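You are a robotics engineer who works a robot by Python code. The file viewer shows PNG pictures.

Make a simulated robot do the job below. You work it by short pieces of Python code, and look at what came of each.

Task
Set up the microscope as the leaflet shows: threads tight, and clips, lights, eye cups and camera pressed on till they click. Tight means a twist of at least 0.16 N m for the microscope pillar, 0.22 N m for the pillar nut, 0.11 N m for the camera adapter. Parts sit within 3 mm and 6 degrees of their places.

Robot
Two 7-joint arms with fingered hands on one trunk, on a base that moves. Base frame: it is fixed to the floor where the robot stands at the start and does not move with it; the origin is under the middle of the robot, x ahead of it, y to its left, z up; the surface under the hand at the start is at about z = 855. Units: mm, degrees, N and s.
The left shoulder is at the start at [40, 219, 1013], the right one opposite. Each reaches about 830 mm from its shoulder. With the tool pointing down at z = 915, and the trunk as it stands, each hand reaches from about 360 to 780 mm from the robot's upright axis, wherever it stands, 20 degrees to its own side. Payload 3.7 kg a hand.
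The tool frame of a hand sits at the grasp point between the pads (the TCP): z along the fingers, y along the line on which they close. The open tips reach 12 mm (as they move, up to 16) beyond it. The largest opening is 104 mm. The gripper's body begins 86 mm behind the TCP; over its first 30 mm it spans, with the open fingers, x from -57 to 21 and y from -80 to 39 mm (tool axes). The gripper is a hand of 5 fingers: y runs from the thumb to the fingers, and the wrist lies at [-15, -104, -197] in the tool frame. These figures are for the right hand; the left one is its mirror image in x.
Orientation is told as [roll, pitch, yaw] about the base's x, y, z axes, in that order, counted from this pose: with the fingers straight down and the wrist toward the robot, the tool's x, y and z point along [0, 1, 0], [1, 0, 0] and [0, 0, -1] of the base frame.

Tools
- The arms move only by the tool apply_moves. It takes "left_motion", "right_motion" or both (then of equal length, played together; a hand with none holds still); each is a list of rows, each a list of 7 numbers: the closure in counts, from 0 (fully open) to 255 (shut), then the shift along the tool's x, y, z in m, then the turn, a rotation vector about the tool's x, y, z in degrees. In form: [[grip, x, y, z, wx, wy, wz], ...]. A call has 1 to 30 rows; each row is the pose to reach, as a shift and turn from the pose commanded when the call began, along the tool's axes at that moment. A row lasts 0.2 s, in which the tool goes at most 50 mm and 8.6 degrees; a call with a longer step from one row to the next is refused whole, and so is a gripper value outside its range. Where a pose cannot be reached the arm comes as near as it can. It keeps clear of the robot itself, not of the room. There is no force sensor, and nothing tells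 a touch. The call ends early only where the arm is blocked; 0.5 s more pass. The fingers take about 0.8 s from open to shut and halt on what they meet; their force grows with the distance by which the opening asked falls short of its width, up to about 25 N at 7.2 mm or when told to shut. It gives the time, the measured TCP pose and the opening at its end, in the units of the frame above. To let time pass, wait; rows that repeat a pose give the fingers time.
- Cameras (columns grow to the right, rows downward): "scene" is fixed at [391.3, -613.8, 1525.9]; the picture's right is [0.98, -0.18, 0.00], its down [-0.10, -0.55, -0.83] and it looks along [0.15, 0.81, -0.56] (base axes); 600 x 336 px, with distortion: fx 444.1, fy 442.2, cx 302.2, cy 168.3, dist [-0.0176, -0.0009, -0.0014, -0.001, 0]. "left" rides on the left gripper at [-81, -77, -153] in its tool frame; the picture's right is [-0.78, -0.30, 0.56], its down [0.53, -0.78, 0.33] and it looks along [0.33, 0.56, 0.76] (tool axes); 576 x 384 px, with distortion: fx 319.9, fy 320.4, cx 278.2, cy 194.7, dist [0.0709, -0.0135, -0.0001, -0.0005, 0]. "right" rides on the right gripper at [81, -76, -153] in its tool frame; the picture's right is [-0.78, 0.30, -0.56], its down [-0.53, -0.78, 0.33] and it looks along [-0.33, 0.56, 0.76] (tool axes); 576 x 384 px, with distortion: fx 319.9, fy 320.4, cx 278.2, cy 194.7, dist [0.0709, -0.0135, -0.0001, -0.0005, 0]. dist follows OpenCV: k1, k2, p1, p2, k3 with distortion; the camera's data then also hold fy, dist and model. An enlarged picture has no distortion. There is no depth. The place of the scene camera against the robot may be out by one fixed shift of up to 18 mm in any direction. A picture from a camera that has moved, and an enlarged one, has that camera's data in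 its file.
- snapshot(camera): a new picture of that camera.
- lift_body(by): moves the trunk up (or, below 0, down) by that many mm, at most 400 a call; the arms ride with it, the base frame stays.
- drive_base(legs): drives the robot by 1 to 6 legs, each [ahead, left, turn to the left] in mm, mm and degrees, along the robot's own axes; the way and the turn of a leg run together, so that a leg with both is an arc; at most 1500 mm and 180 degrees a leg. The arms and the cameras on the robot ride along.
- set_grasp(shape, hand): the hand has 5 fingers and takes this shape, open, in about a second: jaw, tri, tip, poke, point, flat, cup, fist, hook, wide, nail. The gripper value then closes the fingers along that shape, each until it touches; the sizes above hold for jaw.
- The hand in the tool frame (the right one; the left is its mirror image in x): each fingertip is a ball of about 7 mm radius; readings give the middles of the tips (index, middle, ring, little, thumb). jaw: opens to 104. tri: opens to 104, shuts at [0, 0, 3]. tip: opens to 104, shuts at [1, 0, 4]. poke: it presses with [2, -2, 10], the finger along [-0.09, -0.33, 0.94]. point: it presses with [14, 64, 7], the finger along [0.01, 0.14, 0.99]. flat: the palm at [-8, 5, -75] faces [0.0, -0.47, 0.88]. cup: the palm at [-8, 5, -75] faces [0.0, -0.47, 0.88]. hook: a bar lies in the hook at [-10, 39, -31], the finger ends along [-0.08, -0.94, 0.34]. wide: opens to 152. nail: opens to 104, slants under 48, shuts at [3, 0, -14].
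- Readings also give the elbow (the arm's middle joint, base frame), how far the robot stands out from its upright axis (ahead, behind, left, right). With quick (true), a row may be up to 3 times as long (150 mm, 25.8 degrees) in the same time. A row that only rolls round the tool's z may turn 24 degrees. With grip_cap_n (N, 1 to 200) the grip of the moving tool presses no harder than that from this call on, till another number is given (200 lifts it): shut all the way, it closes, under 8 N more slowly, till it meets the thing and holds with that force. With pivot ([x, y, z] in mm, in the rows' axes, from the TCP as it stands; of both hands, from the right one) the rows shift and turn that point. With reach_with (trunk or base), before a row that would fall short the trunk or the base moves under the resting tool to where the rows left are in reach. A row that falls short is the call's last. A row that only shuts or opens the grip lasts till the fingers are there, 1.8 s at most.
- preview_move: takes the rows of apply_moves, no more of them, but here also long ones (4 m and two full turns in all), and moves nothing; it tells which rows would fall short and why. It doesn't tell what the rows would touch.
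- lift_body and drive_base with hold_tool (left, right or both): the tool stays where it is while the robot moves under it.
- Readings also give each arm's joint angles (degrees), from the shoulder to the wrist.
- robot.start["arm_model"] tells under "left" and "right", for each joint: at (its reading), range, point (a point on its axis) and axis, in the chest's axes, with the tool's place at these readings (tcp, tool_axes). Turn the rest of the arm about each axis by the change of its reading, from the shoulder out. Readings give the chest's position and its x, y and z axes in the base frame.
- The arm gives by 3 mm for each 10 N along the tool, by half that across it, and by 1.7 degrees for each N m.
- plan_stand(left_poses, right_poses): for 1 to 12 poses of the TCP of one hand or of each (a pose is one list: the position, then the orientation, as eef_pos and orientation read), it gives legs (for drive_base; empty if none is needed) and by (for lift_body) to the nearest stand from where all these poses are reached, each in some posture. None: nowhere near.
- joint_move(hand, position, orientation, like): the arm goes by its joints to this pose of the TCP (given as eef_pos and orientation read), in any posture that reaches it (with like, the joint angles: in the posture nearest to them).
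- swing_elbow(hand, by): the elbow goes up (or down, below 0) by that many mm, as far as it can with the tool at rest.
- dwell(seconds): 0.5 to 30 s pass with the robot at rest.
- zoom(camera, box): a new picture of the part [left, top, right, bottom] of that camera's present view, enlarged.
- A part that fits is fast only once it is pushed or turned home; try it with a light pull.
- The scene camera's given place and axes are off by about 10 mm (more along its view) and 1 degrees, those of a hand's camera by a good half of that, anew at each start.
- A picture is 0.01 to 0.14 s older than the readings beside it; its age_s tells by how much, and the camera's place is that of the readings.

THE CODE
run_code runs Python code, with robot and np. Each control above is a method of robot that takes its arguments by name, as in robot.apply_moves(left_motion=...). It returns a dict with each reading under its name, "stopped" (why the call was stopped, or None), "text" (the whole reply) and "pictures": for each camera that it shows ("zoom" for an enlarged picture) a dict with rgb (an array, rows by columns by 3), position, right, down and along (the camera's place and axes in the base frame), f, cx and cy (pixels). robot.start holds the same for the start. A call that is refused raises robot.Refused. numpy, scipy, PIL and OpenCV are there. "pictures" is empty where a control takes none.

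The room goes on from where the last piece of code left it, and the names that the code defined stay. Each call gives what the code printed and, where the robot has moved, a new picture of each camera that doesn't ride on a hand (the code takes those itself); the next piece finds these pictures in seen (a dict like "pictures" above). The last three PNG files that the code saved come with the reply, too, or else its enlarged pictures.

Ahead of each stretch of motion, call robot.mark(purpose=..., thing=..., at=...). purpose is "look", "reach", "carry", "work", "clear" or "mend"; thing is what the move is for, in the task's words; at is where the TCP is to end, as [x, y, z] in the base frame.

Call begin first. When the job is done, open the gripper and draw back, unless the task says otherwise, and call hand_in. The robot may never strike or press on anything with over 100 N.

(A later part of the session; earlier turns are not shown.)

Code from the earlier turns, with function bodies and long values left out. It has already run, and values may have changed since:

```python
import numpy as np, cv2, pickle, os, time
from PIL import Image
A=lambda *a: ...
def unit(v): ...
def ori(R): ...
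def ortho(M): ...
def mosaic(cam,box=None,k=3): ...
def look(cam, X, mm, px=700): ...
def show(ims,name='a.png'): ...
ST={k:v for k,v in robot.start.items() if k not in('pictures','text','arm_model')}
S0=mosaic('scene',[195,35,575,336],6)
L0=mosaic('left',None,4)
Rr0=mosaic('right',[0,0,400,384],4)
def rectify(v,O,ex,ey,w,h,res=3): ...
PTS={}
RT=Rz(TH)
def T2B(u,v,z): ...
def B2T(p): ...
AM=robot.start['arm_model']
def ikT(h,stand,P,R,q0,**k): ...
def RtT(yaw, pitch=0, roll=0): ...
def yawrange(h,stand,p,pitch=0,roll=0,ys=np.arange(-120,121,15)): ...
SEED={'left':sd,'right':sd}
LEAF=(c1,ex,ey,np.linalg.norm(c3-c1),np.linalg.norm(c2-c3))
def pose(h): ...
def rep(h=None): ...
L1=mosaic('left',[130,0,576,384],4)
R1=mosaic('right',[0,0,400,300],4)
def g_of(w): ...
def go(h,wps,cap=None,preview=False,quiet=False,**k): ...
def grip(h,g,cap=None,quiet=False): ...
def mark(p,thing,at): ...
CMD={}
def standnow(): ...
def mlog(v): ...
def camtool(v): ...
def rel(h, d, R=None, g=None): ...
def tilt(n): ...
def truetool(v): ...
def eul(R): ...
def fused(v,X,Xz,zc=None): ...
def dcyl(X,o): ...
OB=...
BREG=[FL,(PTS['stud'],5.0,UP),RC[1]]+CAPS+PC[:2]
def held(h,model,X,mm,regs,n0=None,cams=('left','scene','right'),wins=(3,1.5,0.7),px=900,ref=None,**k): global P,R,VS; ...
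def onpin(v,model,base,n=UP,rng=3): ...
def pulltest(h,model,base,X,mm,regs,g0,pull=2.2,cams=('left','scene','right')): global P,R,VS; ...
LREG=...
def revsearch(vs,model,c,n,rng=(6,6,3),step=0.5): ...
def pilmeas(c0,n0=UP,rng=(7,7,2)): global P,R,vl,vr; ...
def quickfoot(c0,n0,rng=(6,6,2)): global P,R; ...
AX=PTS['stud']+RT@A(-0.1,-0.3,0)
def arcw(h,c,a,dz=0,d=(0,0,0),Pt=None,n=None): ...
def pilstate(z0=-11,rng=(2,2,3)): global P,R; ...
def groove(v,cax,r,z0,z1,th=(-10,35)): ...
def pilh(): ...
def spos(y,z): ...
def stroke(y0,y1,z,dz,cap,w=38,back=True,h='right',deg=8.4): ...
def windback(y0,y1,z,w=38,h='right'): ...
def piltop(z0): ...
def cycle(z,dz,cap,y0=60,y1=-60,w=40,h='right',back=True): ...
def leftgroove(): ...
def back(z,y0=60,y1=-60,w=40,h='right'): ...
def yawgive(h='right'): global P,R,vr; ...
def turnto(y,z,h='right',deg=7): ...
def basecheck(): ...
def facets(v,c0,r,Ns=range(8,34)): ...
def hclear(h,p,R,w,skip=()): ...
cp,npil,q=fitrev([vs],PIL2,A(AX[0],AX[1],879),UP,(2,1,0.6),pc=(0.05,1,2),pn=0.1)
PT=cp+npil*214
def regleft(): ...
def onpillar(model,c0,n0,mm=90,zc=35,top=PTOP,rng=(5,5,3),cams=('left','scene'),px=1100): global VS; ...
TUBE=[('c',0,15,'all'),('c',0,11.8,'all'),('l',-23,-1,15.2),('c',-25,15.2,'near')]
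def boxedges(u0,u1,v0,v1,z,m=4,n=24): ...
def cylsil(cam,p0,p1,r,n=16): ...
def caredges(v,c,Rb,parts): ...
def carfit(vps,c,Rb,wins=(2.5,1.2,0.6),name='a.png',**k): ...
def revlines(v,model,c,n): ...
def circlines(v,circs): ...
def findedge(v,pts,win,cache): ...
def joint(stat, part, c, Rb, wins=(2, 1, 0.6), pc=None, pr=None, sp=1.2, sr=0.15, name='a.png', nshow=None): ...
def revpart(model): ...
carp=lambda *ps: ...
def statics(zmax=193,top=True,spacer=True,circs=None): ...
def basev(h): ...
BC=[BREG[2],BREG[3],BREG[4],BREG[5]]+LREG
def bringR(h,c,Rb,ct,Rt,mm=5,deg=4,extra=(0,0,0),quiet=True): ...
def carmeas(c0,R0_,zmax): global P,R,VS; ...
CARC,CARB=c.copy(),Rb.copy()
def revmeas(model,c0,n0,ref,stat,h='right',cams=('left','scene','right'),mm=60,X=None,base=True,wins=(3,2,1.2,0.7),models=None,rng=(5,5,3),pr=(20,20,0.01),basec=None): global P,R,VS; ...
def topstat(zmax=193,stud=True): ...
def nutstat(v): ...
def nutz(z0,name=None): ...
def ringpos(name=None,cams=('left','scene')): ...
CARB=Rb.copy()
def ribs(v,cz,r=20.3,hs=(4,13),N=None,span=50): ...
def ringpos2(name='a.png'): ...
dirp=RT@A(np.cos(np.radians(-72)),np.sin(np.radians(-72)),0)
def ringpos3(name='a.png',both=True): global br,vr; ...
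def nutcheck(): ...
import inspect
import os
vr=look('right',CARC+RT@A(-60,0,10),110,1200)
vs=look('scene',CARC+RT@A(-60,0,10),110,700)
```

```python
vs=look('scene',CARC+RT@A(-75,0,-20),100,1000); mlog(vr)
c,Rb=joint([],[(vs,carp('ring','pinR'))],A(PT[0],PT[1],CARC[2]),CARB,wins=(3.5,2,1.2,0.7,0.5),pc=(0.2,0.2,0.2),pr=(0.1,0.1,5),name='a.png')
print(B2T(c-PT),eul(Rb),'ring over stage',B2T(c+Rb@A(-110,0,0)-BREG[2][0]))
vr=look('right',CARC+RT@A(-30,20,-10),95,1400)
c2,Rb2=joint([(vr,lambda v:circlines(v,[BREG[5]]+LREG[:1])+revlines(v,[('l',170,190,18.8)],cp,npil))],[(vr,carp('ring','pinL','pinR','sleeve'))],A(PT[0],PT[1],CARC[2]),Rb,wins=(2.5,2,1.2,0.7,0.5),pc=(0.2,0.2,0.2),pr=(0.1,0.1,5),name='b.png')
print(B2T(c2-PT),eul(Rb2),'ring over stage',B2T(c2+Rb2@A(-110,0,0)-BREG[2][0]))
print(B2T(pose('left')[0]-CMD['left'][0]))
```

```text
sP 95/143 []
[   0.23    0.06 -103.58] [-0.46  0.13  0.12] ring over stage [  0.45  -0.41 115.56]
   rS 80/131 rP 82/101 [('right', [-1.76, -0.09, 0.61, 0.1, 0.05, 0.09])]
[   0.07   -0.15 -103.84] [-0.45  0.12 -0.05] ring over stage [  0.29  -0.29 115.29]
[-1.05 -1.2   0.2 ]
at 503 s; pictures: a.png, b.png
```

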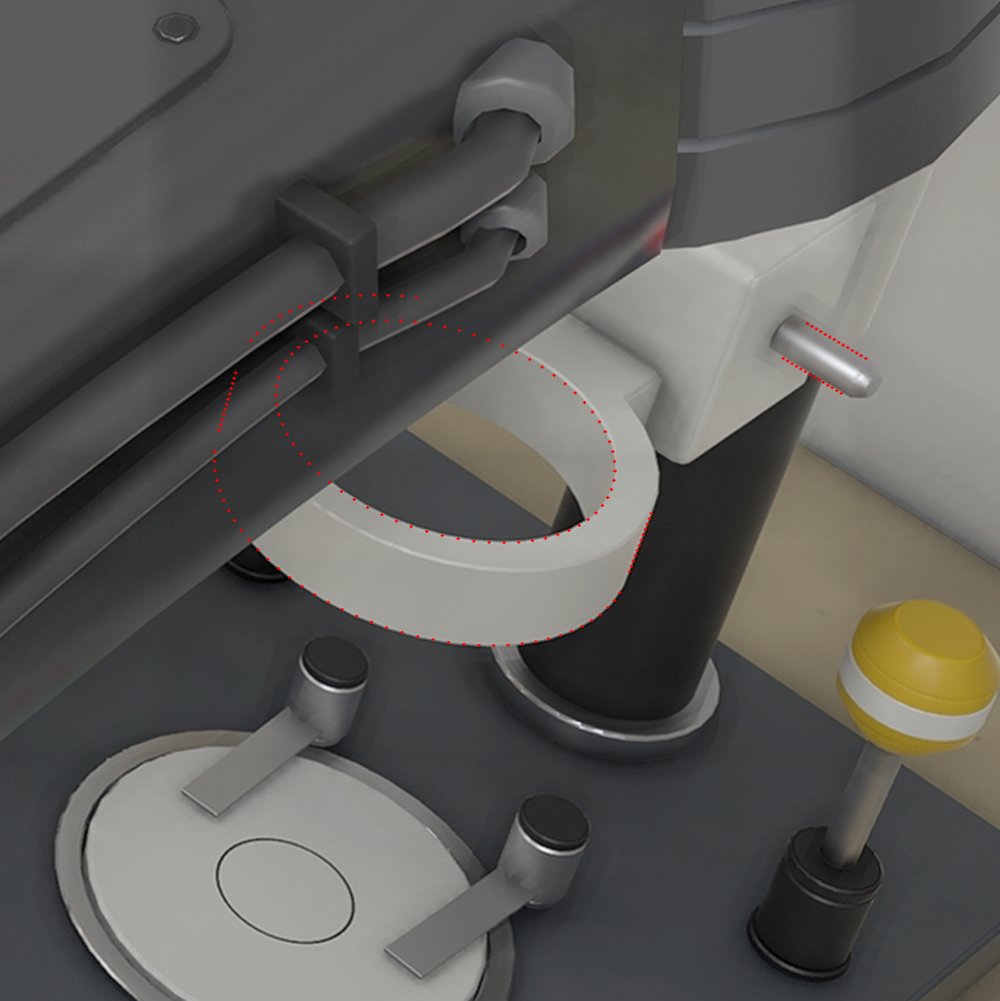

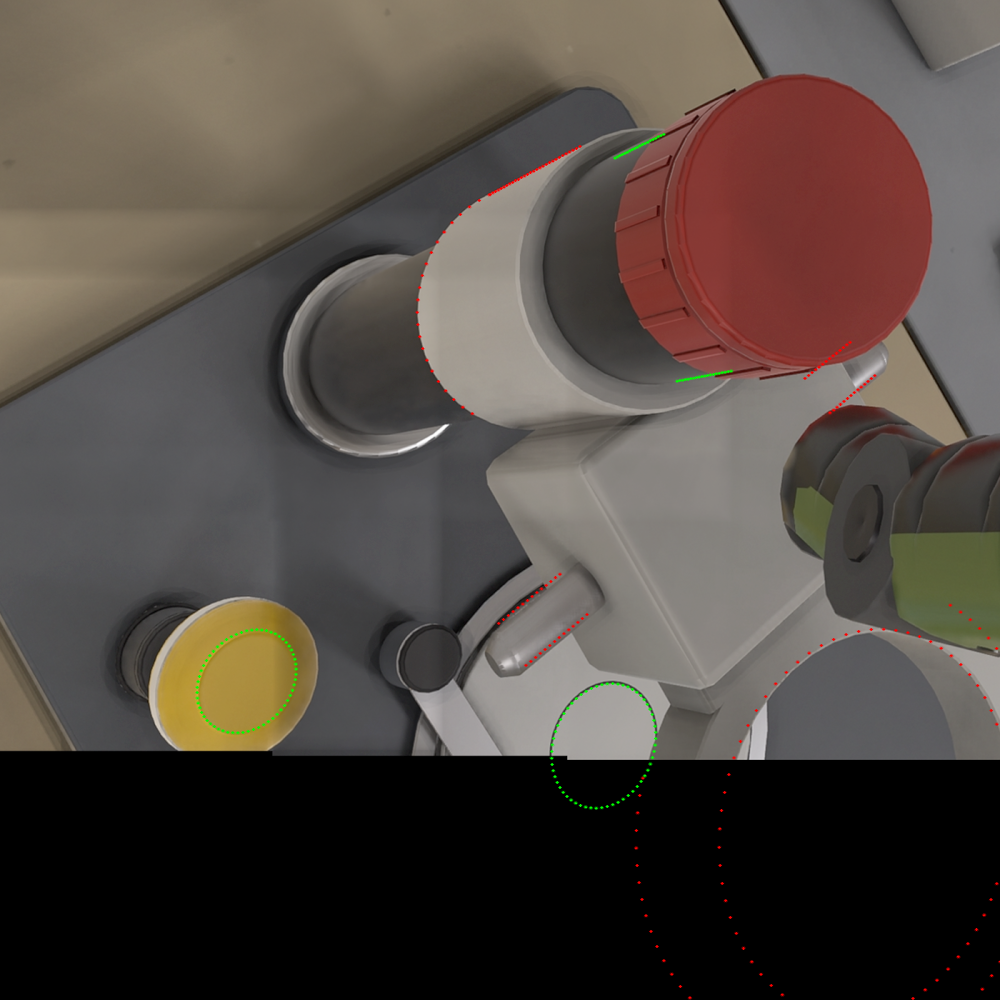

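```python
CARC,CARB=(c+c2)/2,ortho(Rb+Rb2)
print(LEAF)
for n in ['S0','L0','L1','L2','Rr0','R1','R2']:
    v=globals()[n]; print(n,v.cam,v.img.shape,B2T(v.pose()[0]).round(0))
im,H=rectify(S0,*LEAF,4.5); Image.fromarray(im).save('a.png')
im,H=rectify(L1,*LEAF,4.5); Image.fromarray(im).save('b.png')
im,H=rectify(R1,*LEAF,4.5); Image.fromarray(im).save('c.png')
```

```text
(array([ 704.01,  557.29, 1114.87]), array([ 0.42, -0.91,  0.  ]), array([-0.45, -0.21, -0.87]), np.float64(420.5289560654916), np.float64(300.51217384932494))
S0 scene (1832, 2316, 3) [  97. -704. 1525.]
L0 left (1505, 2222, 3) [ 387.  168. 1301.]
L1 left (1504, 1728, 3) [ 399.  -88. 1299.]
L2 left (1504, 1728, 3) [ 556.  103. 1062.]
Rr0 right (1503, 1564, 3) [ 369.  -39. 1285.]
R1 right (1178, 1564, 3) [ 471. -283. 1285.]
R2 right (1077, 1379, 3) [ 431. -684. 1227.]
at 503 s; pictures: a.png, b.png, c.png
```

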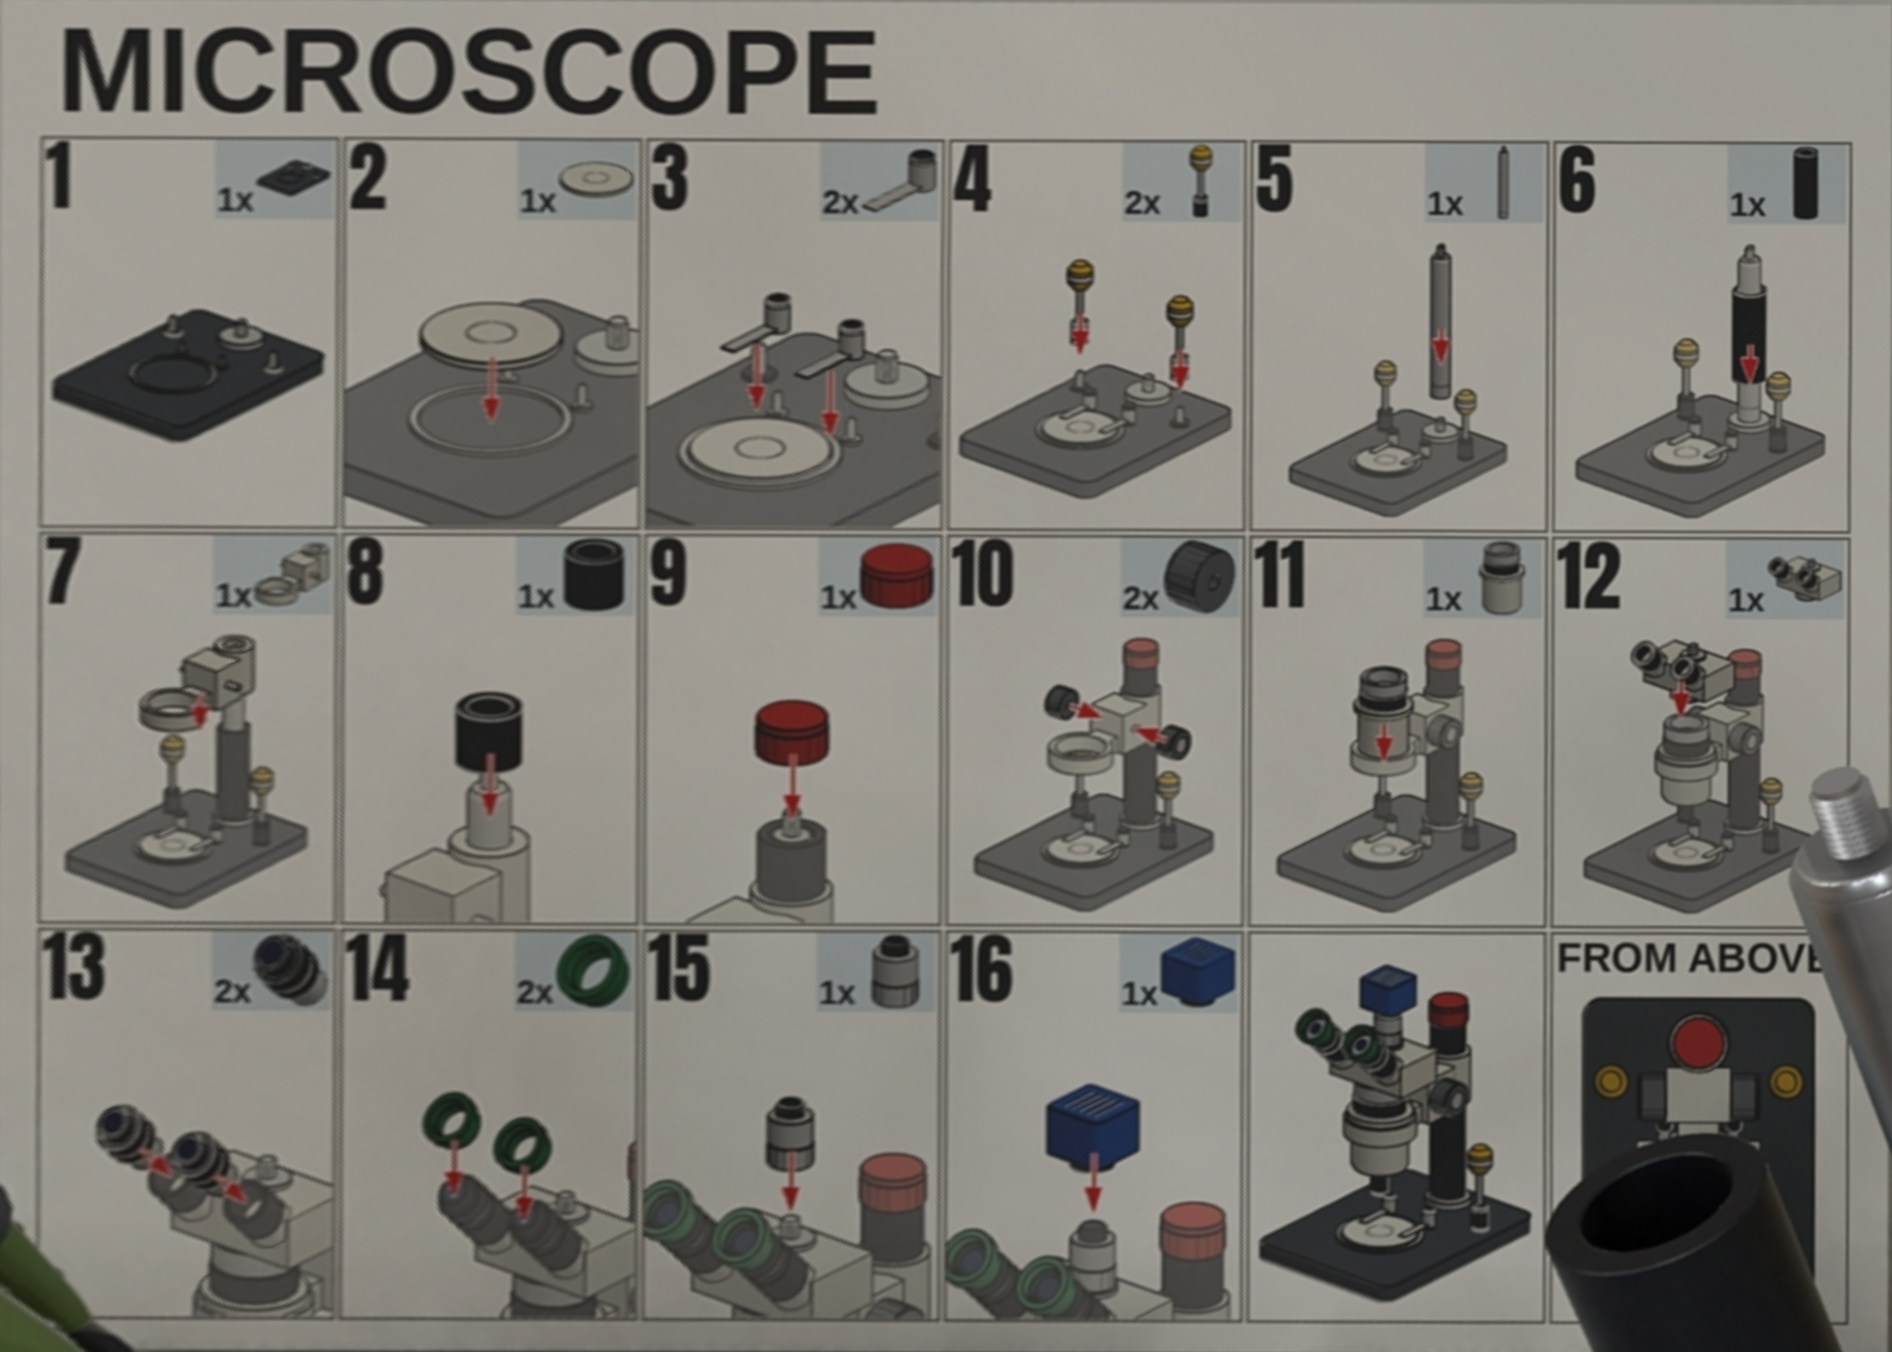

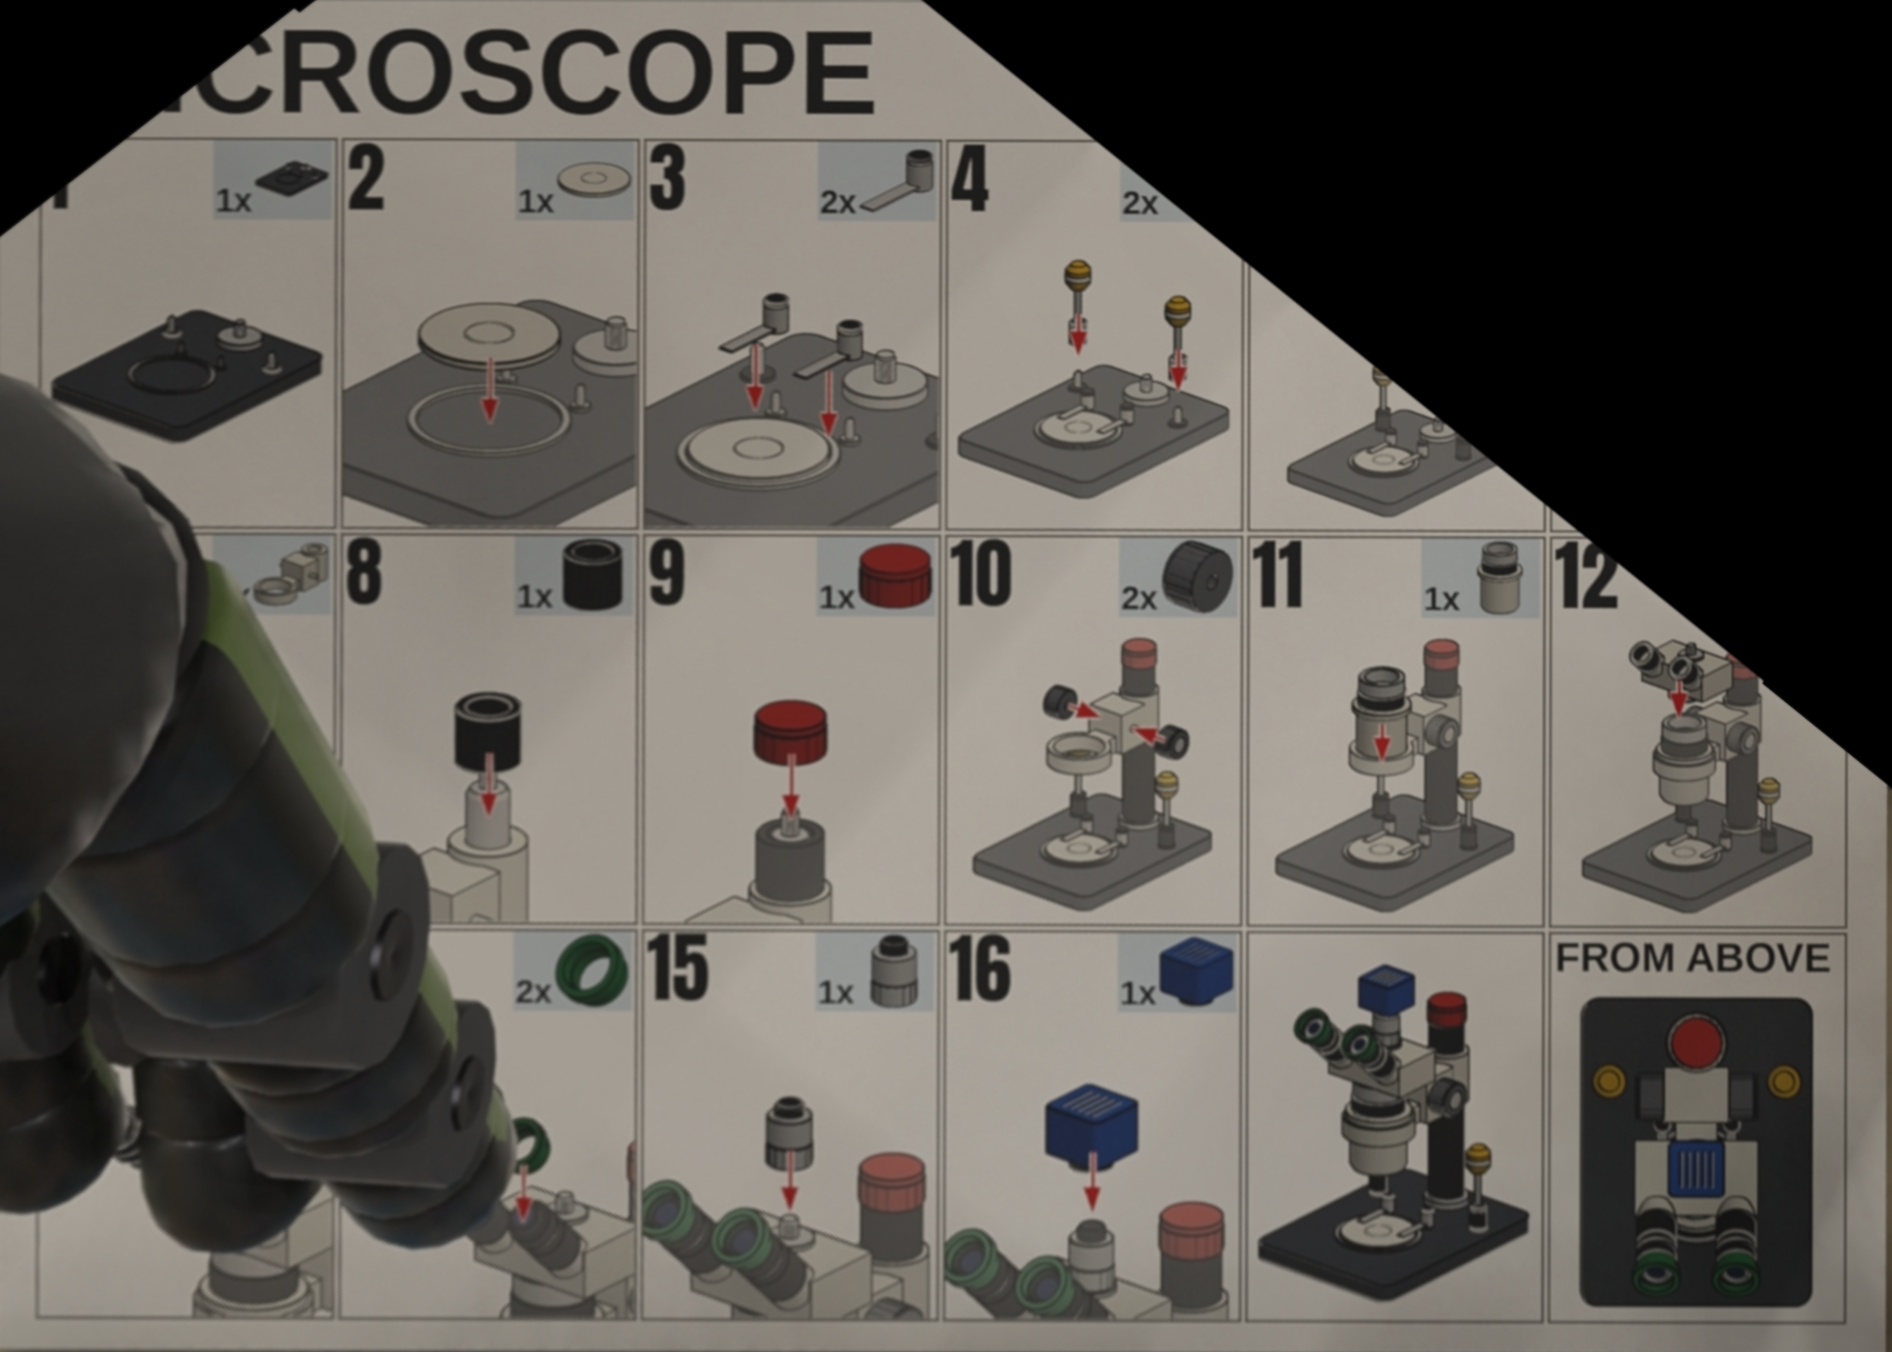

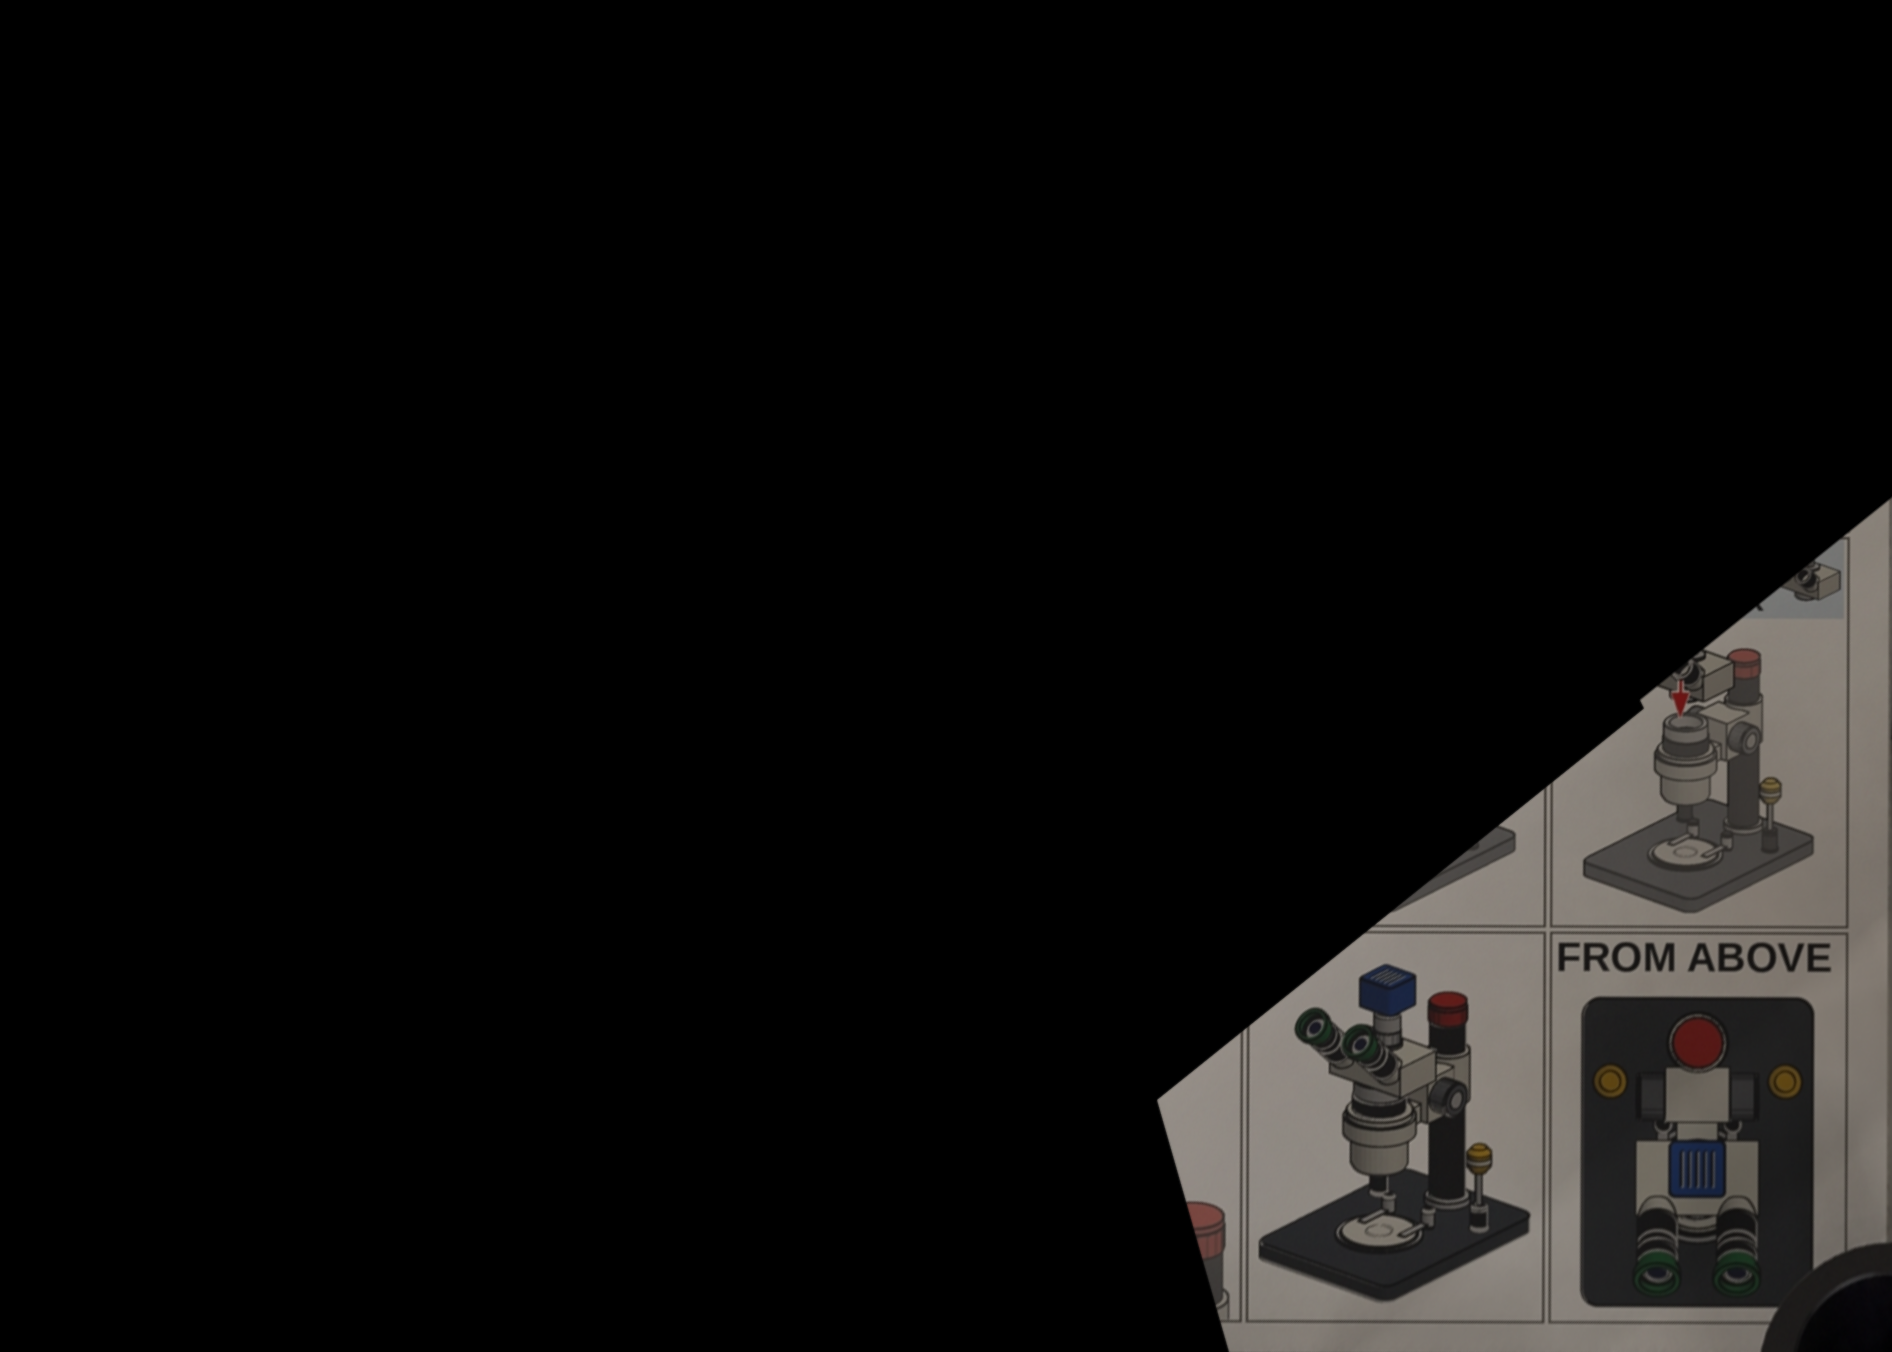

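```python
vsk=look('scene',(PTS['knA']+PTS['knB'])/2-A(0,0,8),62,900)
ims=[vsk.img]+[v.around((PTS['knA']+PTS['knB'])/2-A(0,0,8),62,900).img for v in (L0,) ]
show(ims,'a.png')
show([v.around((PTS['knA']+PTS['knB'])/2-A(0,0,8),62,900).img for v in (Rr0,S0)],'b.png')
st=standnow(); print(st, AM['left']['range'], AM['right']['range'])
for h in('left','right'):
    for k in('knA','knB','body','hstud','ey1','ey2','cup1','cup2','adap'):
        p=B2T(PTS[k])-A(0,0,8); print(h,k.ljust(6),yawrange(h,st,p))
```

```text
(np.float64(121.46079410641828), np.float64(-280.5158382249357), 24.8, 1201.3) [[-66.0, 170.0], [-23.0, 147.0], [-147.0, 147.0], [2.0, 144.0], [-164.0, 164.0], [-115.0, 115.0], [-172.0, 172.0]] [[-66.0, 170.0], [-23.0, 147.0], [-147.0, 147.0], [2.0, 144.0], [-164.0, 164.0], [-115.0, 115.0], [-172.0, 172.0]]
left knA    ########0########
left knB    ########0########
left body   ########0########
left hstud  ########0########
left ey1    #######.|...#####
left ey2    ######..|..######
left cup1   #######.0########
left cup2   ########0########
left adap   ########0########
right knA    ........|........
right knB    ........|........
right body   ........|........
right hstud  ........|.######.
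right ey1    ........|.#######
right ey2    ........0########
right cup1   ......##0########
right cup2   ########0########
right adap   ########0########
at 503 s; pictures: a.png, b.png
```

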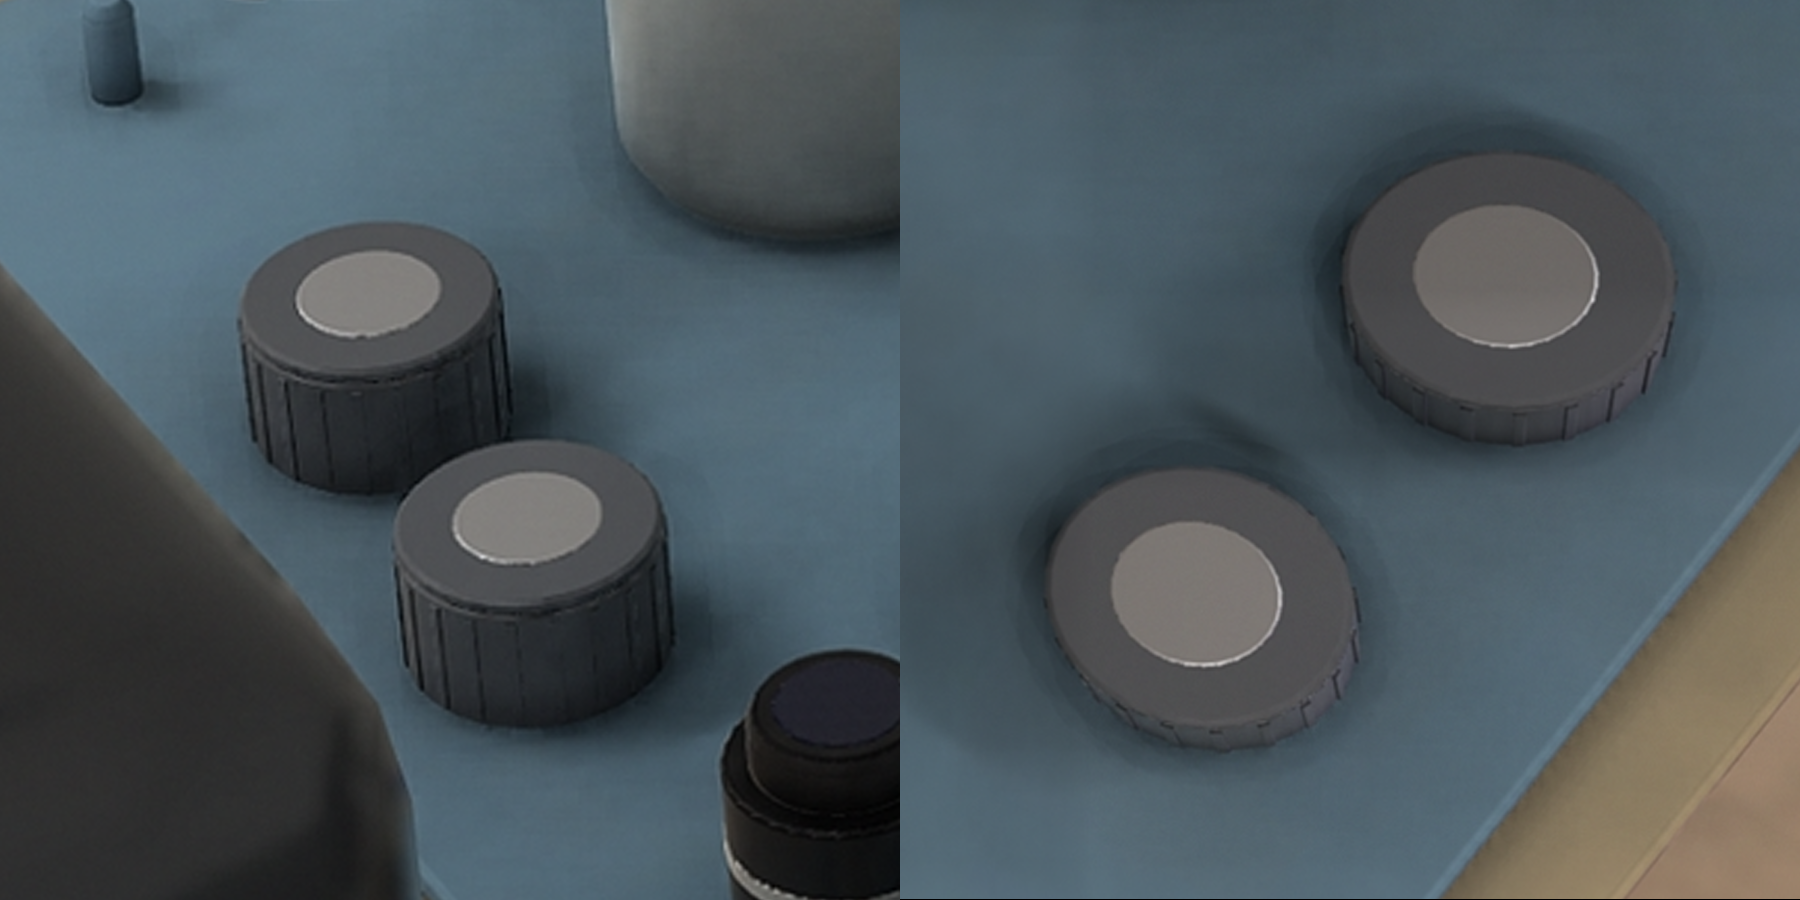

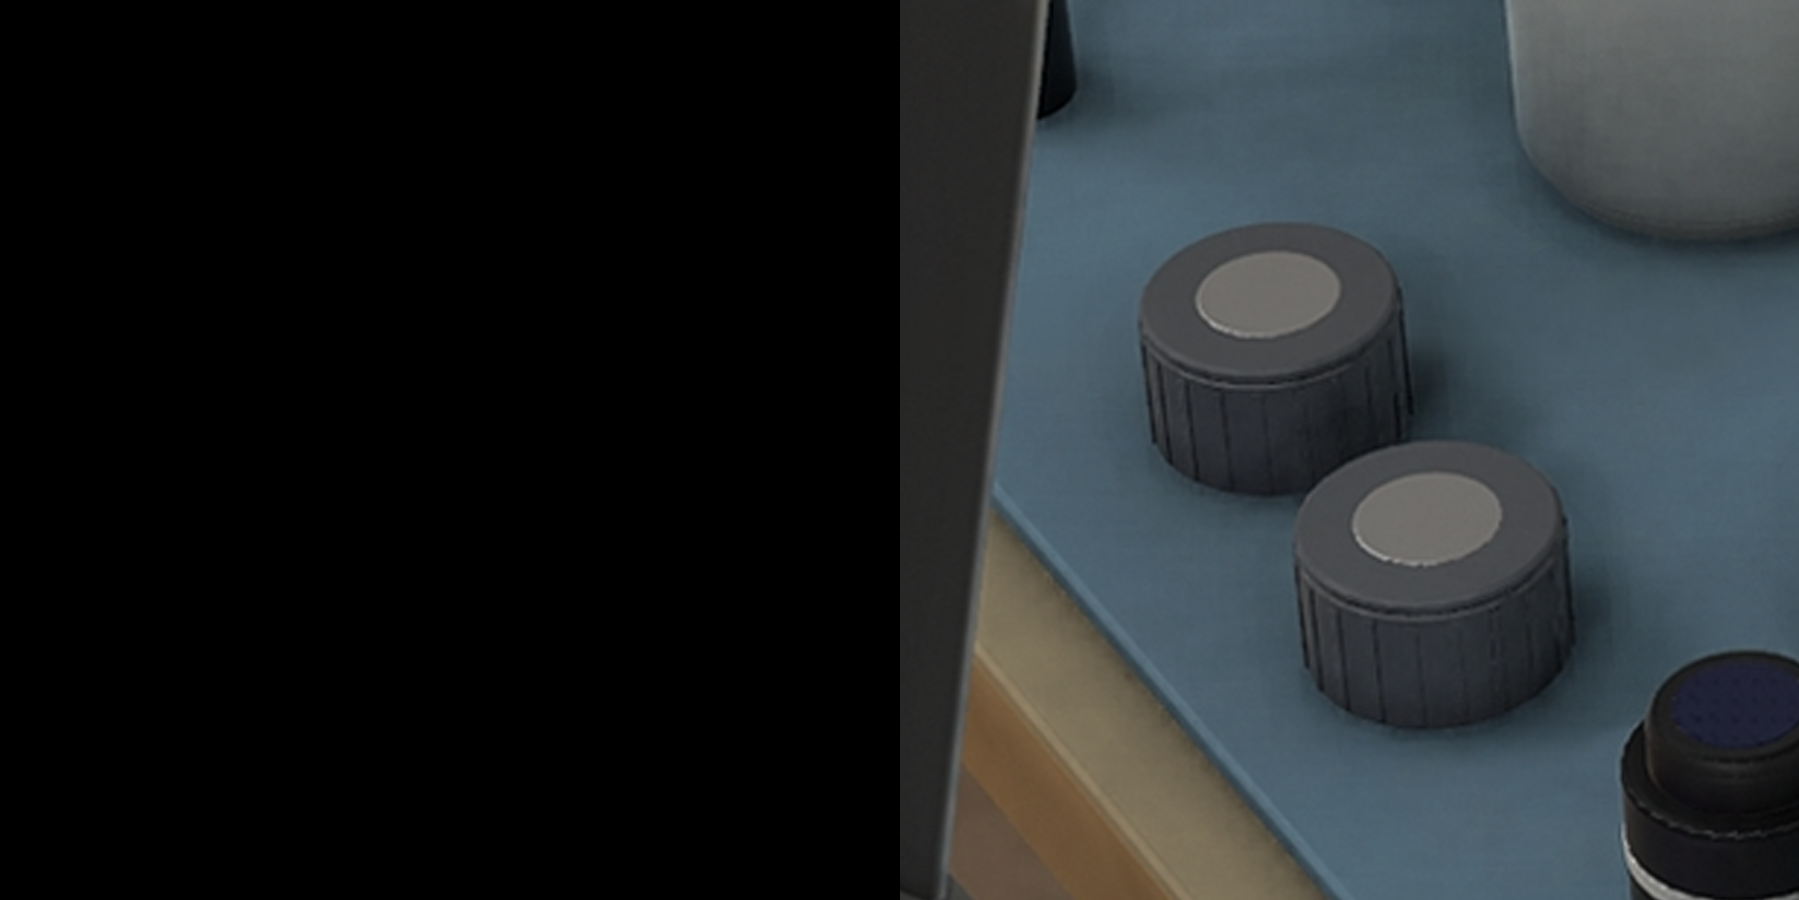

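```python
def Rzy(z,y):
    z=unit(z); y=A(y); y=unit(y-z*(y@z)); return RT@np.array([np.cross(y,z),y,z]).T
def Rk(h,phi):
    return Rzy((0,-1 if h=='left' else 1,0),(np.cos(np.radians(phi)),0,-np.sin(np.radians(phi))))
def reach(h,st,p,R):
    best=None
    for q0 in SEED[h]:
        q,e,pts=ikT(h,st,T2B(*p),R,q0,it=40)
        if e<1: return q,pts
    return None
def phir(h,st,p,ph=np.arange(-60,121,15)):
    return ''.join(('#' if a else '0') if reach(h,st,p,Rk(h,a)) else ('.' if a else '|') for a in ph)
print(SEED)
for u,v in[(121.5,-280),(121.5,-200),(121.5,-150),(121.5,-100),(121.5,-50),(80,-200),(80,-150),(80,-100)]:
    st=(u,v,24.8,1200)
    print((u,v),'R knB',yawrange('right',st,(448,55,870)),'L knA',yawrange('left',st,(454,112,870)),'pinL',phir('left',st,(740,-402,1015)),'pinR',phir('right',st,(740,-481,1015)),phir('right',st,(740,-520,1015)))
```

```text
{'left': [array([ 17.6 , 120.69,  21.25,  96.36, 118.71, -85.58,  16.34]), array([ 126.12,    6.48,  -72.28,   83.36,  -93.55,  107.53, -104.05]), array([ 40.,  30., -20.,  60., -60.,  80., -60.]), array([ 40.,  60., -20.,  60.,  60., -80.,  60.])], 'right': [array([ 17.6 , 120.69,  21.25,  96.36, 118.71, -85.58,  16.34]), array([ 126.12,    6.48,  -72.28,   83.36,  -93.55,  107.53, -104.05]), array([ 40.,  30., -20.,  60., -60.,  80., -60.]), array([ 40.,  60., -20.,  60.,  60., -80.,  60.])]}
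(121.5, -280) R knB ........|........ L knA ########0######## pinL .###0######.. pinR .###0######.. ..##0######..
(121.5, -200) R knB ........|.####### L knA ########0######## pinL ..##0######.. pinR ...#0#####... ...#0####....
(121.5, -150) R knB ........0######## L knA ########|..###### pinL ...#0#####... pinR ....0####.... ....|.#......
(121.5, -100) R knB .......#0######## L knA ########|.####### pinL ....|###..... pinR ....|........ ....|........
(121.5, -50) R knB ....####0######## L knA #######.|######## pinL ....|........ pinR ....|........ ....|........
(80, -200) R knB ........|.####### L knA ########0######## pinL ...#0####.... pinR ....0###..... ....|........
(80, -150) R knB ........0######## L knA ########0######## pinL ....|##...... pinR ....|........ ....|........
(80, -100) R knB ......##0######## L knA ########0######## pinL ....|........ pinR ....|........ ....|........
at 503 s; pictures: none, as the robot has not moved
```

```python
def pz(p,R): return [float(x) for x in T2B(*p)]+[float(x) for x in ori(R)]
for yr in(45,75,100):
    r=robot.plan_stand(left_poses=[pz((454,112,870),RtT(-30)),pz((740,-402,1015),Rk('left',30))],right_poses=[pz((448,55,870),RtT(yr)),pz((448,55,930),RtT(yr)),pz((740,-481,1015),Rk('right',30)),pz((740,-515,1015),Rk('right',30))]); print(yr,r['text'])
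st=(121.5,-195,24.8,1200)
for h in('left','right'):
    for k in('knA','knB','body','hstud','ey1','ey2','cup1','cup2','adap'):
        p=B2T(PTS[k])-A(0,0,8); print(h,k.ljust(6),yawrange(h,st,p))
    print(h,'cam   ',yawrange(h,st,(660,-40,880)))
    for z in(1040,1110,1170,1200): print(h,'ring',z,yawrange(h,st,(671,-441,z)))
for y in(30,45,60,75,90,105):
    r=reach('right',st,(448,55,870),RtT(y)); print(y,r and (r[0].round(0),B2T(r[1][3]).round(0),B2T(r[1][5]).round(0)))
print({k:ST[k] for k in ST if 'stands' in k or 'chest' in k or 'out' in k})
```

```text
45 legs: [[150.0, 75.0, 0.0], [0.0, 0.0, 15.0]]
by: 0.0
75 legs: [[150.0, 75.0, 0.0], [0.0, 0.0, 15.0]]
by: 0.0
100 legs: [[150.0, 75.0, 0.0], [0.0, 0.0, 15.0]]
by: 0.0
left knA    ########0########
left knB    ########|..######
left body   ########0########
left hstud  ########0########
left ey1    ######..|.#######
left ey2    ######..|########
left cup1   ########0########
left cup2   ########0########
left adap   ########0######..
left cam    ########0########
left ring 1040 .....#..|........
left ring 1110 ........|........
left ring 1170 ........|........
left ring 1200 ........|........
right knA    ........|....##..
right knB    ........|.#######
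right body   ........|........
right hstud  .......#0########
right ey1    .......#0########
right ey2    .....###0########
right cup1   ########0########
right cup2   ########0########
right adap   ########0########
right cam    .......#0######..
right ring 1040 ########0########
right ring 1110 ########0########
right ring 1170 .#######0#######.
right ring 1200 .#######0#######.
30 (array([  79.,  -21., -107.,   87., -138.,   73.,  -89.]), array([ 445., -283., 1140.]), array([ 365.,  -10., 1067.]))
45 (array([  82.,  -18., -109.,   89., -135.,   60., -100.]), array([ 455., -300., 1158.]), array([ 385.,  -30., 1067.]))
60 (array([  80.,  -14., -107.,   88., -132.,   52., -120.]), array([ 460., -321., 1146.]), array([ 409.,  -43., 1067.]))
75 (array([  79.,  -12., -105.,   86., -121.,   44., -144.]), array([ 463., -333., 1140.]), array([ 435.,  -50., 1067.]))
90 (array([  32.,  -21.,  -53.,   80., -147.,   82.,  154.]), array([ 327., -287.,  962.]), array([ 463.,  -49., 1067.]))
105 (array([  38.,  -21.,  -54.,   73., -134.,   82.,  140.]), array([ 352., -287.,  981.]), array([ 489.,  -42., 1067.]))
{'stands out': [705.0, 314.0, 404.0, 312.0], 'chest position': [229.4, -202.5, 1201.3], 'chest axes': [[0.9064, 0.4225, -0.0033], [-0.4225, 0.9064, -0.0003], [0.0028, 0.0017, 1.0]], "left joints allow a turn about the tool's z of": [140.0, -50.0], "right joints allow a turn about the tool's z of": [10.0, -120.0]}
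at 503 s; pictures: scene
```

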